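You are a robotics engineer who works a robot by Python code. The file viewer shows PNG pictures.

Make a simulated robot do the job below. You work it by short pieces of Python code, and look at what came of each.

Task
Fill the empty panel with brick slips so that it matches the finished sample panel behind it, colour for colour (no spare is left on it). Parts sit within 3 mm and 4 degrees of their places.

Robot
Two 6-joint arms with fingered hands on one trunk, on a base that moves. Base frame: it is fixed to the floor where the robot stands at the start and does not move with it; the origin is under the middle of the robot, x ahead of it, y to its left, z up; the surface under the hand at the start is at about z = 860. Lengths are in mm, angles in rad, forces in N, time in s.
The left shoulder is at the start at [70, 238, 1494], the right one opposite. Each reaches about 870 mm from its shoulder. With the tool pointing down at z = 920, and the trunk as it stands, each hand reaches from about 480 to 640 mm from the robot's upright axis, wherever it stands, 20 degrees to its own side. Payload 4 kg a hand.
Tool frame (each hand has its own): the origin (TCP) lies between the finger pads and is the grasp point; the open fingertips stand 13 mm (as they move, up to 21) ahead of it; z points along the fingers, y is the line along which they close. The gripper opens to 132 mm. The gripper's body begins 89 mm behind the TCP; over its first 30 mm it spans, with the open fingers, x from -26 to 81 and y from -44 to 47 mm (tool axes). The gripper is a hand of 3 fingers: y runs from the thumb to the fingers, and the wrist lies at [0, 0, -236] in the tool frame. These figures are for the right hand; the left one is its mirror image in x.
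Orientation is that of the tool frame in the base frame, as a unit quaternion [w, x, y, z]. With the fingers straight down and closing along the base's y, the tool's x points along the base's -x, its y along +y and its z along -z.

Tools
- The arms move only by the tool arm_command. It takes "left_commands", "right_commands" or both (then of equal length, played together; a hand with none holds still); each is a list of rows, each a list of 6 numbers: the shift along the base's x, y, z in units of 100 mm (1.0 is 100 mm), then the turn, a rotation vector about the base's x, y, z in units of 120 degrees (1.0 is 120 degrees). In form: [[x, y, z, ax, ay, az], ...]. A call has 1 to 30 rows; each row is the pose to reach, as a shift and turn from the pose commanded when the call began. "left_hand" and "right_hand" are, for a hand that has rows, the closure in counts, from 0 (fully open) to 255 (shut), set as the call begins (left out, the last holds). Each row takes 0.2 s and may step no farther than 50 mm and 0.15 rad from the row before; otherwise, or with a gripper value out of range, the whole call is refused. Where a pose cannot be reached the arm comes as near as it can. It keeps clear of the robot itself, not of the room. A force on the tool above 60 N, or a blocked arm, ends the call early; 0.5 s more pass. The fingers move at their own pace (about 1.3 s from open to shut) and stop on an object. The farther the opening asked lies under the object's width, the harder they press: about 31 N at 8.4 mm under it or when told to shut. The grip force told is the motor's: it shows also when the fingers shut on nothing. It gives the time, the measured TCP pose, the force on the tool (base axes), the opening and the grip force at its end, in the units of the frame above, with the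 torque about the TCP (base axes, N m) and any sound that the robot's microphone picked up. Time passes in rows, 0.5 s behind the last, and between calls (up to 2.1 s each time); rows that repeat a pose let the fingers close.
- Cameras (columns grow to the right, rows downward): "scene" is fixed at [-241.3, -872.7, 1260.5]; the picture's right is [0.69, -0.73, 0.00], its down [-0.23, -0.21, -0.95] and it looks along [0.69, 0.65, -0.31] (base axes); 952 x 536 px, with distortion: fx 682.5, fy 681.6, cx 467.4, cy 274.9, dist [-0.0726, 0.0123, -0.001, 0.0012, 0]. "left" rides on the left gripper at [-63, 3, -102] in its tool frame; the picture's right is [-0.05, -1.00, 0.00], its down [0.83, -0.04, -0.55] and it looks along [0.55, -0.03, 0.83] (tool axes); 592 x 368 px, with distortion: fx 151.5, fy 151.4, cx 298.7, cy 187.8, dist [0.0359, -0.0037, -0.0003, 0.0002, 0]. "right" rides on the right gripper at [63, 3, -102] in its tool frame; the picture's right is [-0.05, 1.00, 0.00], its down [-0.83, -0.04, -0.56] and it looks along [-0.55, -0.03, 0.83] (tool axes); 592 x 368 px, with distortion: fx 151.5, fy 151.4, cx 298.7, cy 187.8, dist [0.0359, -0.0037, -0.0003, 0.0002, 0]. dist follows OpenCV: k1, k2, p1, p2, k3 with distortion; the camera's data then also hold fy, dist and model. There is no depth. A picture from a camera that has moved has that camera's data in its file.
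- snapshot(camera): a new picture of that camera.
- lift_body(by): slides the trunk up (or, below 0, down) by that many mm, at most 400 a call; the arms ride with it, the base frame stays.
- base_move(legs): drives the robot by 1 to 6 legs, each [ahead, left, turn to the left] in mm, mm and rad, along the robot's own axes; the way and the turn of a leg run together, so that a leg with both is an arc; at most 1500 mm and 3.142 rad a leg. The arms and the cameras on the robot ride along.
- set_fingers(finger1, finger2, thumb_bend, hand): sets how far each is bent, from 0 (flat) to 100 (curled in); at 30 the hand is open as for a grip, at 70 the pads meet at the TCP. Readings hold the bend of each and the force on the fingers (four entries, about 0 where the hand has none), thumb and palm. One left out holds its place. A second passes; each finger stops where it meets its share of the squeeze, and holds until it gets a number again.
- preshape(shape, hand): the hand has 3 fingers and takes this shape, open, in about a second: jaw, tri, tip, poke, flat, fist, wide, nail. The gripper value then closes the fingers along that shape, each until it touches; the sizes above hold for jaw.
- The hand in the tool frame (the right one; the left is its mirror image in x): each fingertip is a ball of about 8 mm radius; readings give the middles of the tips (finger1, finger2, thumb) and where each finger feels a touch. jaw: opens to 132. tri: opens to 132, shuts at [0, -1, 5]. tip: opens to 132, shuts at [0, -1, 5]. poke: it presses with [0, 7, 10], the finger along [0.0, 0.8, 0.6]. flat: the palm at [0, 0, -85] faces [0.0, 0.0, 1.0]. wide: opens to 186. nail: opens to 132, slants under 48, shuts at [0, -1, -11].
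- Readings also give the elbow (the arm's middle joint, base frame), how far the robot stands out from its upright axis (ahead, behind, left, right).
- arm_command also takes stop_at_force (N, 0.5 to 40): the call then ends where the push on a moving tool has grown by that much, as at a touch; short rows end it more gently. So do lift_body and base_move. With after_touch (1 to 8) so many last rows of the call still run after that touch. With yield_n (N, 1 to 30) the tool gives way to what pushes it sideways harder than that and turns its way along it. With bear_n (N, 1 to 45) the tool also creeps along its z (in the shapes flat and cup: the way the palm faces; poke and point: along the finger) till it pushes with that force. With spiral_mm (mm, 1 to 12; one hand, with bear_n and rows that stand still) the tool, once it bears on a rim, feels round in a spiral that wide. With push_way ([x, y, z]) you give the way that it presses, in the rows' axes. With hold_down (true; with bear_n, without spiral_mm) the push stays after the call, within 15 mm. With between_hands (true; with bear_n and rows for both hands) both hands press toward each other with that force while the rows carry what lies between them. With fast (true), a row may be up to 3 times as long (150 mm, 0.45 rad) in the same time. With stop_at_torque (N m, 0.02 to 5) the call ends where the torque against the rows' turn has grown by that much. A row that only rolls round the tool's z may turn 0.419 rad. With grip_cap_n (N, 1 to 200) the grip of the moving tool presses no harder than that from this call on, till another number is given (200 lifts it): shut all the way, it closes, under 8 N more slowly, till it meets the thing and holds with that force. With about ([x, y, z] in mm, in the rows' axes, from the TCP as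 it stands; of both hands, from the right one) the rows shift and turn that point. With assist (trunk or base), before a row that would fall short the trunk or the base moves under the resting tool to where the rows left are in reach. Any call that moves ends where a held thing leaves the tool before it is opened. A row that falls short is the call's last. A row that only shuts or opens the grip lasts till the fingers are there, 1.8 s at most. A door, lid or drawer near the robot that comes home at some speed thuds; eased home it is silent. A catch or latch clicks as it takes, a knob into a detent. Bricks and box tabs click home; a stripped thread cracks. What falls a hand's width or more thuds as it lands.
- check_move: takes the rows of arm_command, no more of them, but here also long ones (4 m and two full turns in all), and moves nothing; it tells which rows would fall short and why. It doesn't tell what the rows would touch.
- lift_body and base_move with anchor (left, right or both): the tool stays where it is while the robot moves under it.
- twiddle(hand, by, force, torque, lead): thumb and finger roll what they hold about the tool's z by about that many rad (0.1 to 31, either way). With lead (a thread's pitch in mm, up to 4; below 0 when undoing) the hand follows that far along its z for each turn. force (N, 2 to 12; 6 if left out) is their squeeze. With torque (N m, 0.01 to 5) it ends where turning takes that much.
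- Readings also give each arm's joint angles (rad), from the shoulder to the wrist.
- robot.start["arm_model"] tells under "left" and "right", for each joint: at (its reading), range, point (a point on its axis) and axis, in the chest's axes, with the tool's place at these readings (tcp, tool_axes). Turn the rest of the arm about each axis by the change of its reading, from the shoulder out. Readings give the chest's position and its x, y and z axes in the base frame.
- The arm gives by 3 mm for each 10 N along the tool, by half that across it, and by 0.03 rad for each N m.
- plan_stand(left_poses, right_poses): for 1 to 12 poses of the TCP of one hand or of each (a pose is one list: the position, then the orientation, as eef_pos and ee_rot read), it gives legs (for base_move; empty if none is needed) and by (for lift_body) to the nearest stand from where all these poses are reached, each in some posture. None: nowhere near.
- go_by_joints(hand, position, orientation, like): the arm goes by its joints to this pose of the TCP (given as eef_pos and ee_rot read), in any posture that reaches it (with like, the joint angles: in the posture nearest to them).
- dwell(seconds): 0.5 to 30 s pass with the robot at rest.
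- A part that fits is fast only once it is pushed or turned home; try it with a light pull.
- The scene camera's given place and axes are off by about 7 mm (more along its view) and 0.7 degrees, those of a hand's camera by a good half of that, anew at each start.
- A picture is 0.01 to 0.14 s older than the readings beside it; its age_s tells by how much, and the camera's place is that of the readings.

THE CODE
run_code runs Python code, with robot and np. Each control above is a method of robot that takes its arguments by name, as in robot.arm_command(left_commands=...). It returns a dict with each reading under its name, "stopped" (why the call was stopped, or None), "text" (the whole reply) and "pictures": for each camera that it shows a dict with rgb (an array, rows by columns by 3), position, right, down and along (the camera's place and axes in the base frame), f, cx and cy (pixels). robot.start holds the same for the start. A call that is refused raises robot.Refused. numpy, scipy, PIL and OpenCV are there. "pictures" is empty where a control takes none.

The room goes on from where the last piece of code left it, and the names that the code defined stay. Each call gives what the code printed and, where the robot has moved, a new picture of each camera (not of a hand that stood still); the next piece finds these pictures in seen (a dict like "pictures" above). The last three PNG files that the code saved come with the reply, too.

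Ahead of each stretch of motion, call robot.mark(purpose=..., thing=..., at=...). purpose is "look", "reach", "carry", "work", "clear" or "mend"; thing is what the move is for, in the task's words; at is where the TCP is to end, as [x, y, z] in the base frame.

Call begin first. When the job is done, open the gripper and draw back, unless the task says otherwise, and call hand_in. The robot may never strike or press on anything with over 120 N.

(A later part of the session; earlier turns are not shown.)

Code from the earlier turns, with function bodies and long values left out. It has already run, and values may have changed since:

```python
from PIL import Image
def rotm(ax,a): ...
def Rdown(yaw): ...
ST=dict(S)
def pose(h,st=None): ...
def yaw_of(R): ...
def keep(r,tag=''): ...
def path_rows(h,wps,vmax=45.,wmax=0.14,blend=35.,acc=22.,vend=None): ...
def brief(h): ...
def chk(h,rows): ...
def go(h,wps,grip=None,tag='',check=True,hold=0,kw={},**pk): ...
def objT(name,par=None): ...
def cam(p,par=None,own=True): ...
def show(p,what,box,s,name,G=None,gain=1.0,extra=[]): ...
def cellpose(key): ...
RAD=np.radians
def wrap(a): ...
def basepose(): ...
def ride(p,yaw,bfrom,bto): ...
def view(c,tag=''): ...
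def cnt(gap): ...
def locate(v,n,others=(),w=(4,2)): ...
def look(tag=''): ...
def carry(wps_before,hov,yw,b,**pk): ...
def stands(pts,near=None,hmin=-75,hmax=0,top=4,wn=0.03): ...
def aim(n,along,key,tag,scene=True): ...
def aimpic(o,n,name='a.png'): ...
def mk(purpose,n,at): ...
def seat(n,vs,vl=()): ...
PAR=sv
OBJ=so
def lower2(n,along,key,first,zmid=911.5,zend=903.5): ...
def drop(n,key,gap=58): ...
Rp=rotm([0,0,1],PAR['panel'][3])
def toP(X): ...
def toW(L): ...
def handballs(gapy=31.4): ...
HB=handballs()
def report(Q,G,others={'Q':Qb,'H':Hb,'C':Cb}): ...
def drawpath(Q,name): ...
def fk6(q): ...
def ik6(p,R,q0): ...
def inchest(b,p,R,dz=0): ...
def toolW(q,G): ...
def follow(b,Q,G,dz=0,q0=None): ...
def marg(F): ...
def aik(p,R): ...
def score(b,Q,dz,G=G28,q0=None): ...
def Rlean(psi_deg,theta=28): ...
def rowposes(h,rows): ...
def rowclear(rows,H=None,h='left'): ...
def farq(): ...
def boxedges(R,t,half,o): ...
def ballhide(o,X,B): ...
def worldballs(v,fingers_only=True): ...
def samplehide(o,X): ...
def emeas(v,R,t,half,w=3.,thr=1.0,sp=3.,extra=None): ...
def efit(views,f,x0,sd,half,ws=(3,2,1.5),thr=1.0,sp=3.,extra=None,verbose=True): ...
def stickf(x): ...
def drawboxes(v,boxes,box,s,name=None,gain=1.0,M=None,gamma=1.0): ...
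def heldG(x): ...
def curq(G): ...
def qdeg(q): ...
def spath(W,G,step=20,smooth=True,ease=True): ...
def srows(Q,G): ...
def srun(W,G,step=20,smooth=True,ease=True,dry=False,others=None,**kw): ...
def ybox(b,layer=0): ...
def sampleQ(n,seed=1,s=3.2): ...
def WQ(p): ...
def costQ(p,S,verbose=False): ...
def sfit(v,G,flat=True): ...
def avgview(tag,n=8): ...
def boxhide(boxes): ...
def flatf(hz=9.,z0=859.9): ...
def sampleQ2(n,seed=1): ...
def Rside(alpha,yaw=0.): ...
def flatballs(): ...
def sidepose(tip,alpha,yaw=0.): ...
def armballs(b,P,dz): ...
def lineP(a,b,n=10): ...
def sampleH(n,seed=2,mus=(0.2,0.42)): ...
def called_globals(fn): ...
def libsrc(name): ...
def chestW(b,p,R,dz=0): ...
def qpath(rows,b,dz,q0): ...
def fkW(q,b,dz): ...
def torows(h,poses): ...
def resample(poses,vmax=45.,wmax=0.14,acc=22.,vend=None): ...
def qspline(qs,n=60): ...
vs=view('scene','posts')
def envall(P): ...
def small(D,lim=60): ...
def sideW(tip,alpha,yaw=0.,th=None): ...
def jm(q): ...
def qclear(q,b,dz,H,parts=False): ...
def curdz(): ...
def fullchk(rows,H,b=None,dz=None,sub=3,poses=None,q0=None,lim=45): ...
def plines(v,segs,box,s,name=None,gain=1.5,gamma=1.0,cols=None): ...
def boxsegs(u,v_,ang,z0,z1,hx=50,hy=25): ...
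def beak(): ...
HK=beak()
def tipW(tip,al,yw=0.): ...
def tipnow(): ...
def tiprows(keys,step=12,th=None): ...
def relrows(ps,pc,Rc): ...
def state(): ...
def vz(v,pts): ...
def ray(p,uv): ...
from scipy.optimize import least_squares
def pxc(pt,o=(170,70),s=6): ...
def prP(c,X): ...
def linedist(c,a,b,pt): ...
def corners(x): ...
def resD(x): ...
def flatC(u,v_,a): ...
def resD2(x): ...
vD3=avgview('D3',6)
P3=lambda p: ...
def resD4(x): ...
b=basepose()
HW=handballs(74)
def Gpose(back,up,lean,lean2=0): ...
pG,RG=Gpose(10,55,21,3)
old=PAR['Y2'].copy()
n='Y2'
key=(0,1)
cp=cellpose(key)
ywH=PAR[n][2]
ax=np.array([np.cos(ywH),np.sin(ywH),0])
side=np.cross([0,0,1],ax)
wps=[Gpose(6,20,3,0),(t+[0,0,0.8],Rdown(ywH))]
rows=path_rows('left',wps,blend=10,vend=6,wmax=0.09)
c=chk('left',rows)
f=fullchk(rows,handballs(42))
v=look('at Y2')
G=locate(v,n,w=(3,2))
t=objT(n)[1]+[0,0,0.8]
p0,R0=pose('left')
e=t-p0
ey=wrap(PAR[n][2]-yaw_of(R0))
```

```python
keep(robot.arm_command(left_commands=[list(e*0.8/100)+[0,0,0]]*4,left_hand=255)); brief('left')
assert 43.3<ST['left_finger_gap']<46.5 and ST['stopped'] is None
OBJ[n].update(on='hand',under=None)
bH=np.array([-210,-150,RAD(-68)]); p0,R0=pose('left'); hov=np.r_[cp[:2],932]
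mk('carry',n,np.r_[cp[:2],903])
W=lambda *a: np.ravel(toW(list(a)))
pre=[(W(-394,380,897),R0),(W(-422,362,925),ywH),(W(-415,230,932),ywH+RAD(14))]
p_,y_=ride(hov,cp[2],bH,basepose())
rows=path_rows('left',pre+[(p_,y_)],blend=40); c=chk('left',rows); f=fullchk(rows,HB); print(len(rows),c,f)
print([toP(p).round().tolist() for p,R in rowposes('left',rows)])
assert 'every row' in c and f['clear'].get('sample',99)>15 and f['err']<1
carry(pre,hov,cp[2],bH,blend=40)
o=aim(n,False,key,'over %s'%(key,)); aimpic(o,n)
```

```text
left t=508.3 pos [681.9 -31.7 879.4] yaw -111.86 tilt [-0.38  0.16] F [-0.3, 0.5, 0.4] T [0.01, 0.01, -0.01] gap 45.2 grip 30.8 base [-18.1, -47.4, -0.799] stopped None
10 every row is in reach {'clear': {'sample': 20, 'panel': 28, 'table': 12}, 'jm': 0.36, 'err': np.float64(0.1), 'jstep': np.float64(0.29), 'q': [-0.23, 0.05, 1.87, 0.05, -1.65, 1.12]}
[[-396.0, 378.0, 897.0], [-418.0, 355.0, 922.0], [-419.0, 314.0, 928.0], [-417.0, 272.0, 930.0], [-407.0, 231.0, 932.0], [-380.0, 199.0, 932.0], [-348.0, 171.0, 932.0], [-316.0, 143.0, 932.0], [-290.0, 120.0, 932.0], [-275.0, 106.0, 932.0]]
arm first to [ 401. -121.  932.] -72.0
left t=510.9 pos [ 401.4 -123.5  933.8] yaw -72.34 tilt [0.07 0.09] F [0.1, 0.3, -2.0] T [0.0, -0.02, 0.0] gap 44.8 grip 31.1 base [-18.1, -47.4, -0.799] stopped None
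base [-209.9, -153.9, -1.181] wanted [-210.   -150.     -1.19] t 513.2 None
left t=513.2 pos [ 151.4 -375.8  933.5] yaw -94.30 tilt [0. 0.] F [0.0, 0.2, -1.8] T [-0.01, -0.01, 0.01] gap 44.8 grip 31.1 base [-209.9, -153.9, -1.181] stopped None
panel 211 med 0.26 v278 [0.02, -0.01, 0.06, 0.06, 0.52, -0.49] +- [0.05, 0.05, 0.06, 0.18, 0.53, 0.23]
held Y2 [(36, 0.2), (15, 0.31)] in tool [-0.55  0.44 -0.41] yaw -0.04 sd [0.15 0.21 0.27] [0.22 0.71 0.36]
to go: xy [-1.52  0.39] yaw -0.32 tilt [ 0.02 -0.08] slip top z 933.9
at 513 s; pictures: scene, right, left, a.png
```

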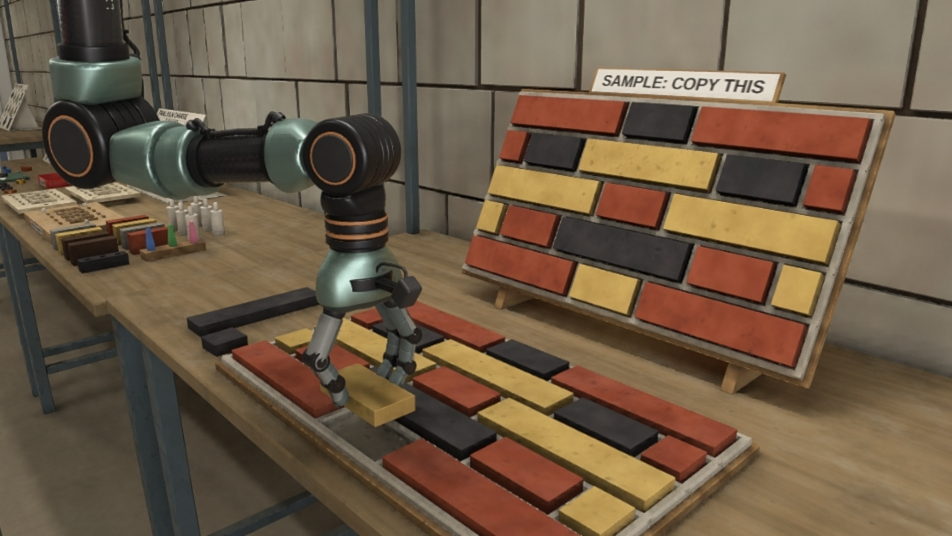

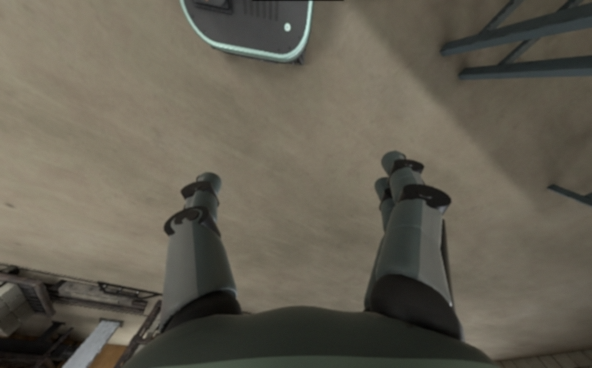

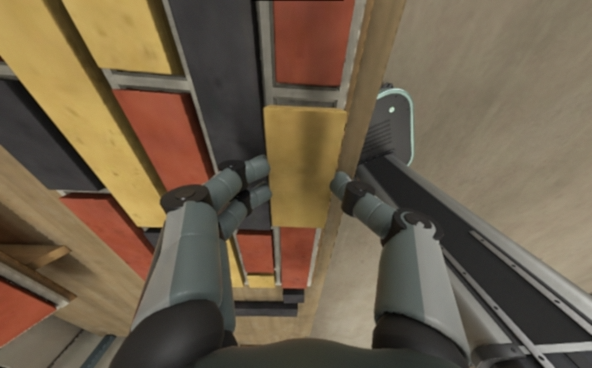

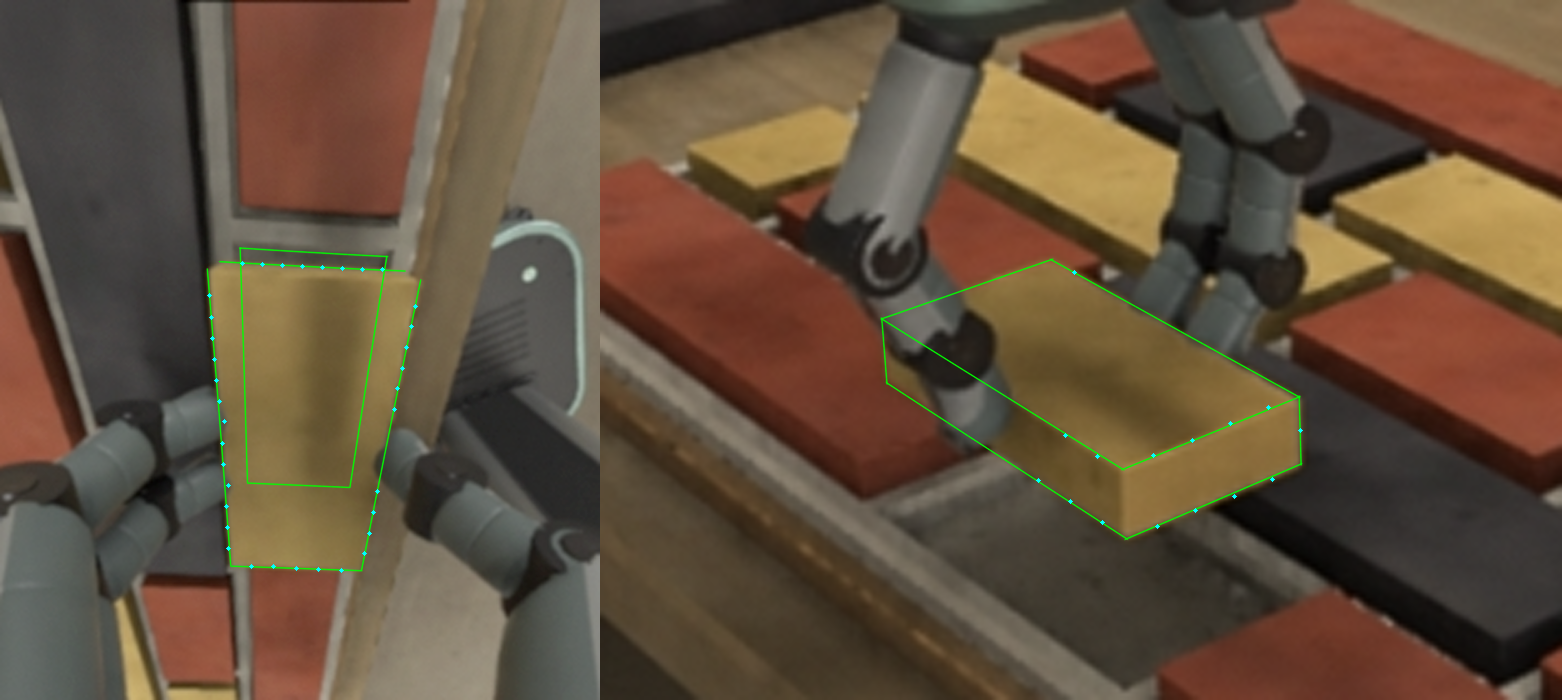

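```python
o=lower2(n,False,key,o)
if np.hypot(*o[3])<1.7 and abs(o[4])<RAD(1): drop(n,key)
else: aimpic(o,n)
```

```text
left t=514.4 pos [ 151.7 -376.7  912. ] yaw -94.78 tilt [ 0.16 -0.01] F [-1.1, -0.1, -2.9] T [0.0, 0.0, 0.05] gap 44.8 grip 31.0 base [-209.8, -153.9, -1.181] stopped None
panel 208 med 0.33 v280 [-0.04, 0.03, 0.09, -0.19, -0.14, -0.56] +- [0.05, 0.05, 0.06, 0.16, 0.55, 0.2]
held Y2 [(35, 0.33), (17, 0.56)] in tool [-0.46  0.57 -0.15] yaw -0.13 sd [0.17 0.22 0.3 ] [0.26 0.72 0.38]
to go: xy [-2.33 -0.28] yaw 0.26 tilt [-0.19  0.05] slip top z 911.1
left t=515.5 pos [ 149.  -376.9  903.7] yaw -94.78 tilt [ 0.16 -0.01] F [-0.4, -0.4, -1.9] T [0.02, 0.02, -0.01] gap 44.8 grip 31.0 base [-209.8, -153.9, -1.181] stopped None
panel 199 med 0.33 v282 [0.02, -0.01, 0.02, -0.45, -0.07, 0.21] +- [0.05, 0.05, 0.06, 0.15, 0.57, 0.19]
held Y2 [(35, 0.26), (18, 0.43)] in tool [-0.4   0.48  0.14] yaw -0.05 sd [0.16 0.22 0.26] [0.24 0.68 0.36]
to go: xy [-0.32 -0.67] yaw 0.17 tilt [-0.36  0.12] slip top z 903.7
tool z 903.9
left t=516.7 pos [ 148.7 -377.   903.4] yaw -94.78 tilt [ 0.16 -0.01] F [-0.2, -1.4, -0.5] T [-0.01, -0.01, -0.02] gap 57.6 grip 0.0 base [-209.8, -153.9, -1.181] stopped None
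panel 205 med 0.33 v284 [0.01, -0.0, 0.03, -0.46, 0.03, 0.14] +- [0.05, 0.05, 0.06, 0.15, 0.52, 0.19]
seat Y2 (0, 1) n 45 res 0.11 along/across [-0.1 -0.2] dz 0.1 yaw,roll,pitch [0.5 1.  0.3]
at 517 s; pictures: scene, left
```

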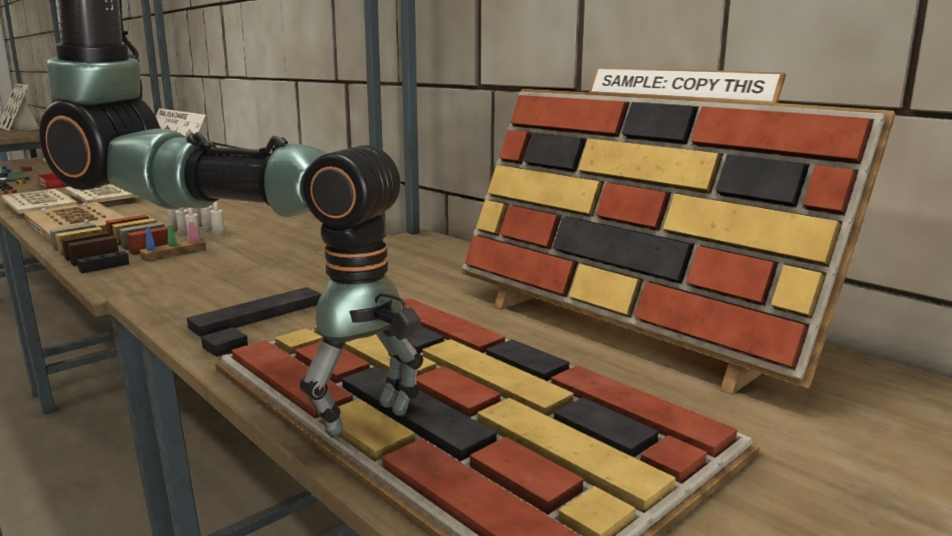

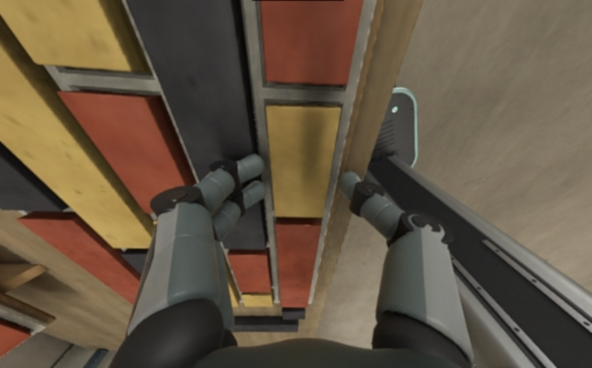

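```python
p0,R0=pose('left'); pe=np.array([60,-290,1040.])
for pe in ([60,-300,1040.],[80,-310,1030.],[90,-320,1020.]):
    pe=np.array(pe); rows=path_rows('left',[(p0+[0,0,45],R0),(pe,R0)]); c=chk('left',rows); print(pe,c)
    if 'every row' in c: break
assert 'every row' in c
robot.mark(purpose='clear',thing='yellow half brick slip',at=[int(x) for x in pe])
go('left',[(p0+[0,0,45],R0)],vend=25); assert ST['stopped'] is None
go('left',[(pe,R0)],grip=0)
vs=view('scene','final'); vl=look('final')
Image.fromarray(vs['rgb']).crop((160,60,920,536)).resize((1900,1190),Image.LANCZOS).save('a.png')
```

```text
[  60. -300. 1040.] left hand would fall short: row 5, 6 (row 5: the arm would meet the robot's body; short by 33.0 mm and 0.0 rad; no clear posture reaches the last pose from here; it does with the base -71.0 mm ahead and -71.0 to the left; it does with the tool turned by [0.017, 0.262, 0.0] rad about the base axes; with assist the robot looks for a place from which the rows are in reach)
[  80. -310. 1030.] left hand would fall short: row 5 (row 5: the arm would meet the robot's body; short by 21.0 mm and 0.0 rad; no clear posture reaches the last pose from here; it does with the base -100.0 mm ahead and 0.0 to the left; it does with the tool turned by [0.017, 0.262, 0.0] rad about the base axes; with assist the robot looks for a place from which the rows are in reach)
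[  90. -320. 1020.] left hand would fall short: row 5 (row 5: the arm would meet the robot's body; short by 5.0 mm and 0.0 rad; no clear posture reaches the last pose from here; it does with the base -100.0 mm ahead and 0.0 to the left; it does with the tool turned by [0.017, 0.262, 0.0] rad about the base axes; with assist the robot looks for a place from which the rows are in reach)
Traceback (most recent call last):
  File "code215", line 5, in <module>
    assert 'every row' in c
           ^^^^^^^^^^^^^^^^
AssertionError
at 517 s; pictures: scene
```

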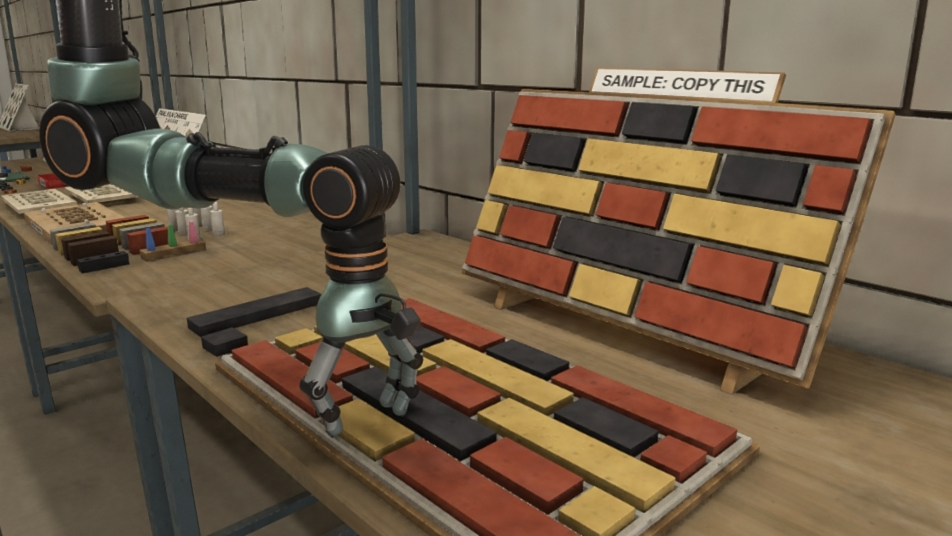

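```python
for pe in ([130,-310,1050.],[140,-320,1040.],[145,-340,1030.],[150,-360,1020.]):
    pe=np.array(pe); rows=path_rows('left',[(p0+[0,0,45],R0),(pe,R0)]); c=chk('left',rows); print(pe,c[:120])
    if 'every row' in c: break
assert 'every row' in c
robot.mark(purpose='clear',thing='yellow half brick slip',at=[int(x) for x in pe])
go('left',[(p0+[0,0,45],R0)],vend=25); assert ST['stopped'] is None
go('left',[(pe,R0)],grip=0)
vs=view('scene','final'); vl=look('final')
Image.fromarray(vs['rgb']).crop((160,60,920,536)).resize((1900,1190),Image.LANCZOS).save('a.png')
```

```text
[ 130. -310. 1050.] every row is in reach
left t=517.7 pos [ 148.7 -375.3  948.5] yaw -94.78 tilt [ 0.16 -0.01] F [0.1, 0.0, -0.1] T [-0.04, 0.02, 0.01] gap 57.6 grip 0.1 base [-209.8, -153.9, -1.181] stopped None
left t=519.5 pos [ 128.5 -310.  1049.7] yaw -94.78 tilt [ 0.16 -0.01] F [-0.5, 0.3, 0.6] T [0.01, 0.0, -0.02] gap 130.5 grip 0.0 base [-209.8, -153.9, -1.181] stopped None
at 520 s; pictures: scene, left, a.png
```

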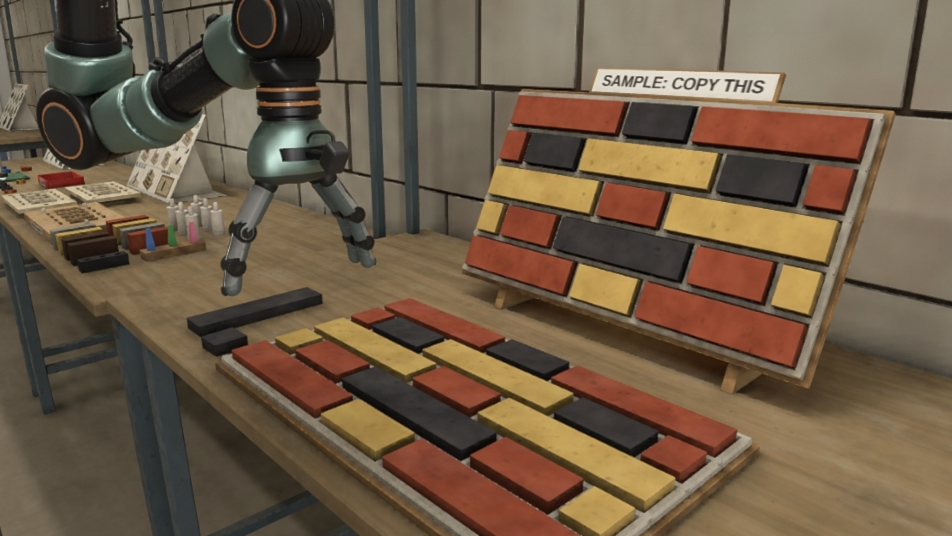

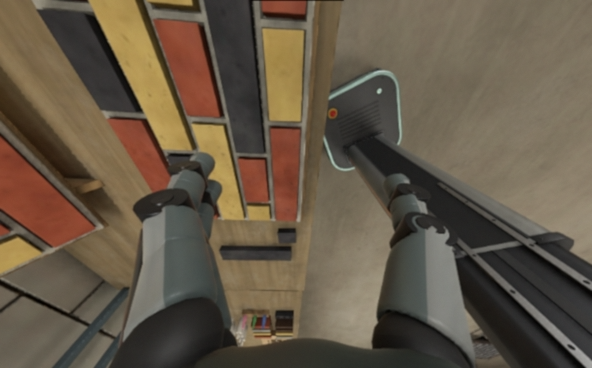

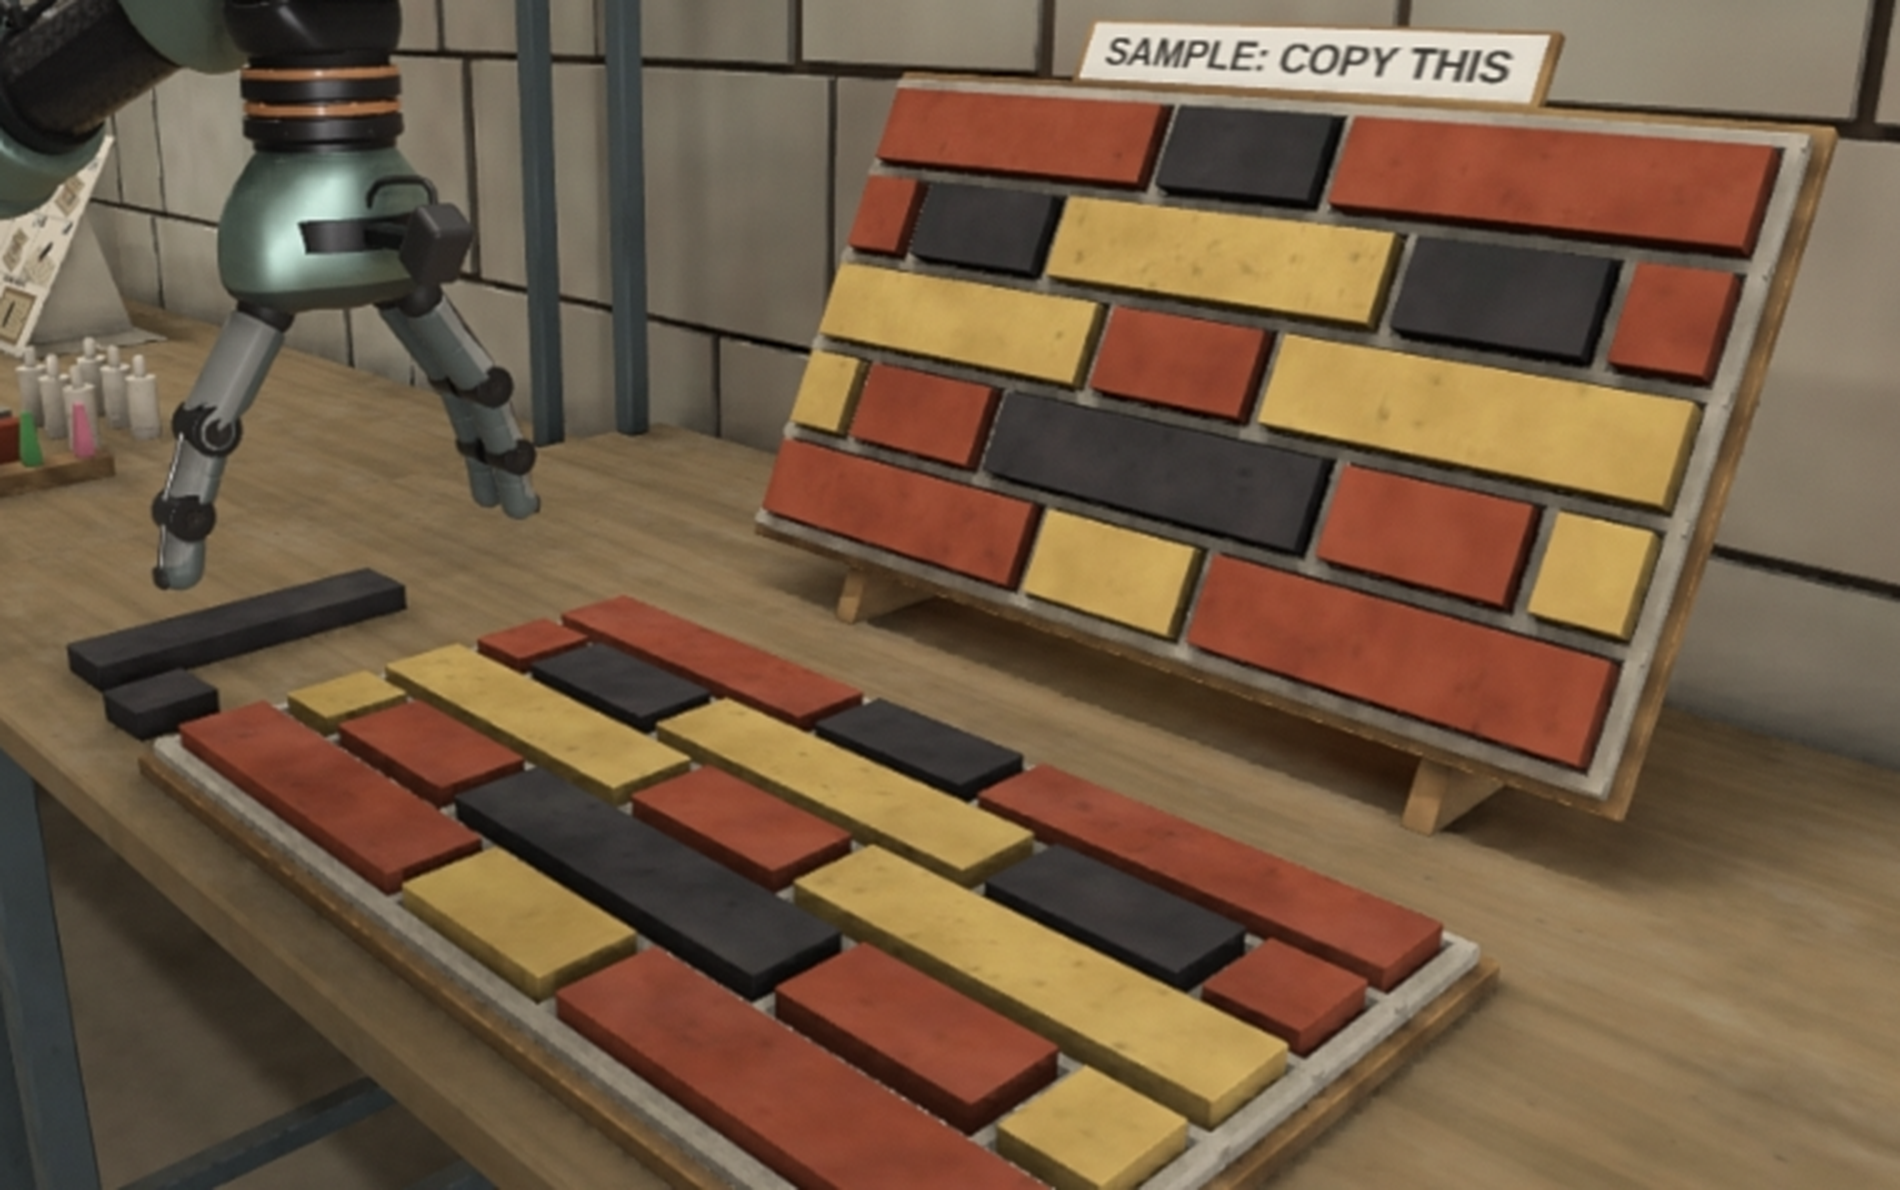

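```python
placed=sorted([k for k,o in OBJ.items() if o['on']=='panel'],key=lambda k:OBJ[k]['cell']); print(len(placed))
for r_ in range(4,-1,-1): print(r_,[OBJ[k]['k']+OBJ[k]['c'] for k in placed if OBJ[k]['cell'][0]==r_])
for k in placed: seat(k,vs)
# spare yellow half, from the view taken just after the top one left it
c=cam(vD3); P8=lambda p: pxc(p,(200,90),8)
def resL(x):
    off=x[3:6]; L=flatC(*x[:3]); a=np.array([-209,455.5,859.9])+off
    r=list(prP(c,L(1,1,1)+off)-P8((143,255)))+list(prP(c,L(-1,1,1)+off)-P8((362,470)))+[linedist(c,L(-1,-1,1)+off,L(-1,1,1)+off,P8((340,220)))]
    r+=list(prP(c,a)-P8((628,230)))+[linedist(c,a,np.array([-209,416.5,1170])+off,P8((0,183)))]
    return np.array(r+list(off/2.5))
s=least_squares(resL,[-112,474,-0.1,0,0,0]); y=s.x; print('spare half',y[:2].round(1),np.degrees(y[2]).round(1),'moved',np.hypot(y[0]+85.3,y[1]-452.2).round(1),'turned',(15.4-np.degrees(y[2])).round(1),np.abs(s.fun).round(1))
A0=robot.start['pictures']['scene']['rgb'].astype(float); A1=vs['rgb'].astype(float)
import cv2
for nm,bx in (('sample',(500,90,860,340)),('black spares',(180,285,300,358))):
    g0=cv2.cvtColor(A0[bx[1]:bx[3],bx[0]:bx[2]].astype(np.float32),cv2.COLOR_RGB2GRAY); g1=cv2.cvtColor(A1[bx[1]:bx[3],bx[0]:bx[2]].astype(np.float32),cv2.COLOR_RGB2GRAY)
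    print(nm,np.round(cv2.phaseCorrelate(g0,g1)[0],2))
Image.fromarray(np.vstack([A0,A1]).astype(np.uint8)).save('a.png')
```

```text
19
4 ['Lr', 'Hk', 'Lr']
3 ['Qr', 'Hk', 'Ly', 'Hk', 'Qr']
2 ['Ly', 'Hr', 'Ly']
1 ['Qy', 'Hr', 'Lk', 'Hr', 'Qy']
0 ['Lr', 'Hy', 'Lr']
seat A2 (0, 0) n 31 res 0.1 along/across [-0.3 -0.7] dz -0.4 yaw,roll,pitch [0.2 0.4 0.2]
seat Y2 (0, 1) n 22 res 0.14 along/across [-0.1 -0.2] dz 0.3 yaw,roll,pitch [0.7 1.1 0.3]
seat A1 (0, 2) n 41 res 0.1 along/across [-0.1 -0.3] dz -0.8 yaw,roll,pitch [0.4 0.5 0.5]
seat Z2 (1, 0) n 8 res 0.06 along/across [0.1 0.1] dz -0.0 yaw,roll,pitch [-0.   0.3  0.7]
seat D2 (1, 1) n 16 res 0.07 along/across [0.1 0.1] dz 0.1 yaw,roll,pitch [0.  0.5 0.2]
seat B2 (1, 2) n 24 res 0.05 along/across [0.1 0.2] dz 0.2 yaw,roll,pitch [ 0.1 -0.  -0. ]
seat D1 (1, 3) n 28 res 0.07 along/across [ 0. -0.] dz 1.2 yaw,roll,pitch [0.3 0.3 0.2]
seat Z1 (1, 4) n 16 res 0.08 along/across [-0.2 -0.2] dz -0.4 yaw,roll,pitch [0.  0.6 0.6]
seat F2 (2, 0) n 30 res 0.1 along/across [-0.1 -0.1] dz -0.2 yaw,roll,pitch [0.2 1.  0.1]
seat D3 (2, 1) n 20 res 0.07 along/across [0.4 0.4] dz 0.6 yaw,roll,pitch [0.1 0.5 0.1]
seat F1 (2, 2) n 52 res 0.08 along/across [0.7 0.4] dz 0.8 yaw,roll,pitch [0.2 0.8 0.1]
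seat G2 (3, 0) n 10 res 0.09 along/across [0.  0.1] dz -0.1 yaw,roll,pitch [0.  0.3 0.3]
seat E2 (3, 1) n 9 res 0.2 along/across [0. 0.] dz -0.3 yaw,roll,pitch [-0.   0.1 -0.4]
seat F3 (3, 2) n 38 res 0.09 along/across [-0.  -0.1] dz 0.5 yaw,roll,pitch [0.4 1.  0.2]
seat E3 (3, 3) n 13 res 0.05 along/across [-0.1 -0.1] dz -0.2 yaw,roll,pitch [-0.2  0.   0.1]
seat G1 (3, 4) n 14 res 0.15 along/across [-1.  -0.6] dz 0.0 yaw,roll,pitch [0.  0.5 0.4]
seat H2 (4, 0) n 29 res 0.04 along/across [-0.1 -0.2] dz -0.4 yaw,roll,pitch [0.1 0.3 0.1]
seat E1 (4, 1) n 19 res 0.15 along/across [-0.1 -0.1] dz -0.1 yaw,roll,pitch [ 0.1  0.3 -0.3]
seat H1 (4, 2) n 47 res 0.06 along/across [-0.7 -0.5] dz -0.1 yaw,roll,pitch [0.3 0.4 0.1]
spare half [-114.7  474.1] -2.1 moved 36.7 turned 17.5 [0.4 0.2 0.3 0.  0.5 0.1 0.2 0.1 0.2 0.3 0.3]
sample [ 0.   -0.01]
black spares [-0.03  0.04]
at 520 s; pictures: a.png
```

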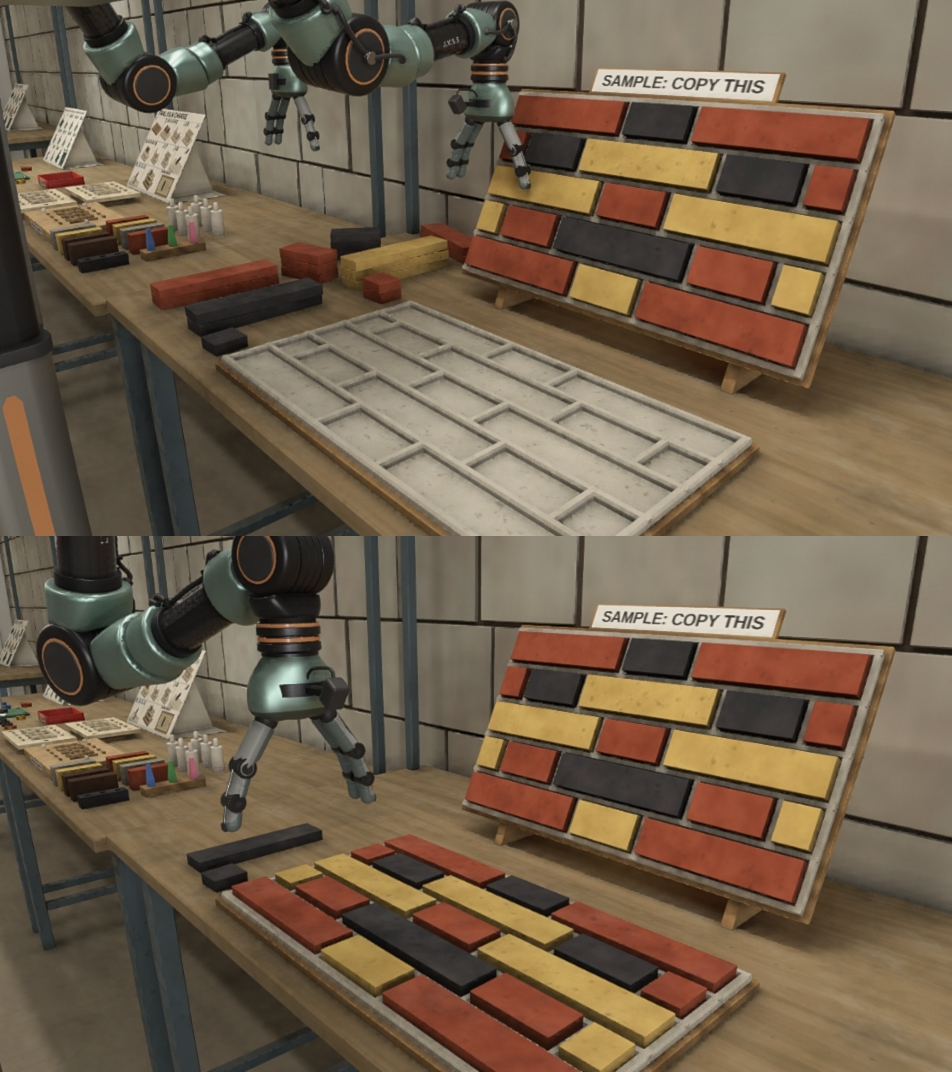

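Request:
hand_in()

```text
Handed in.
```

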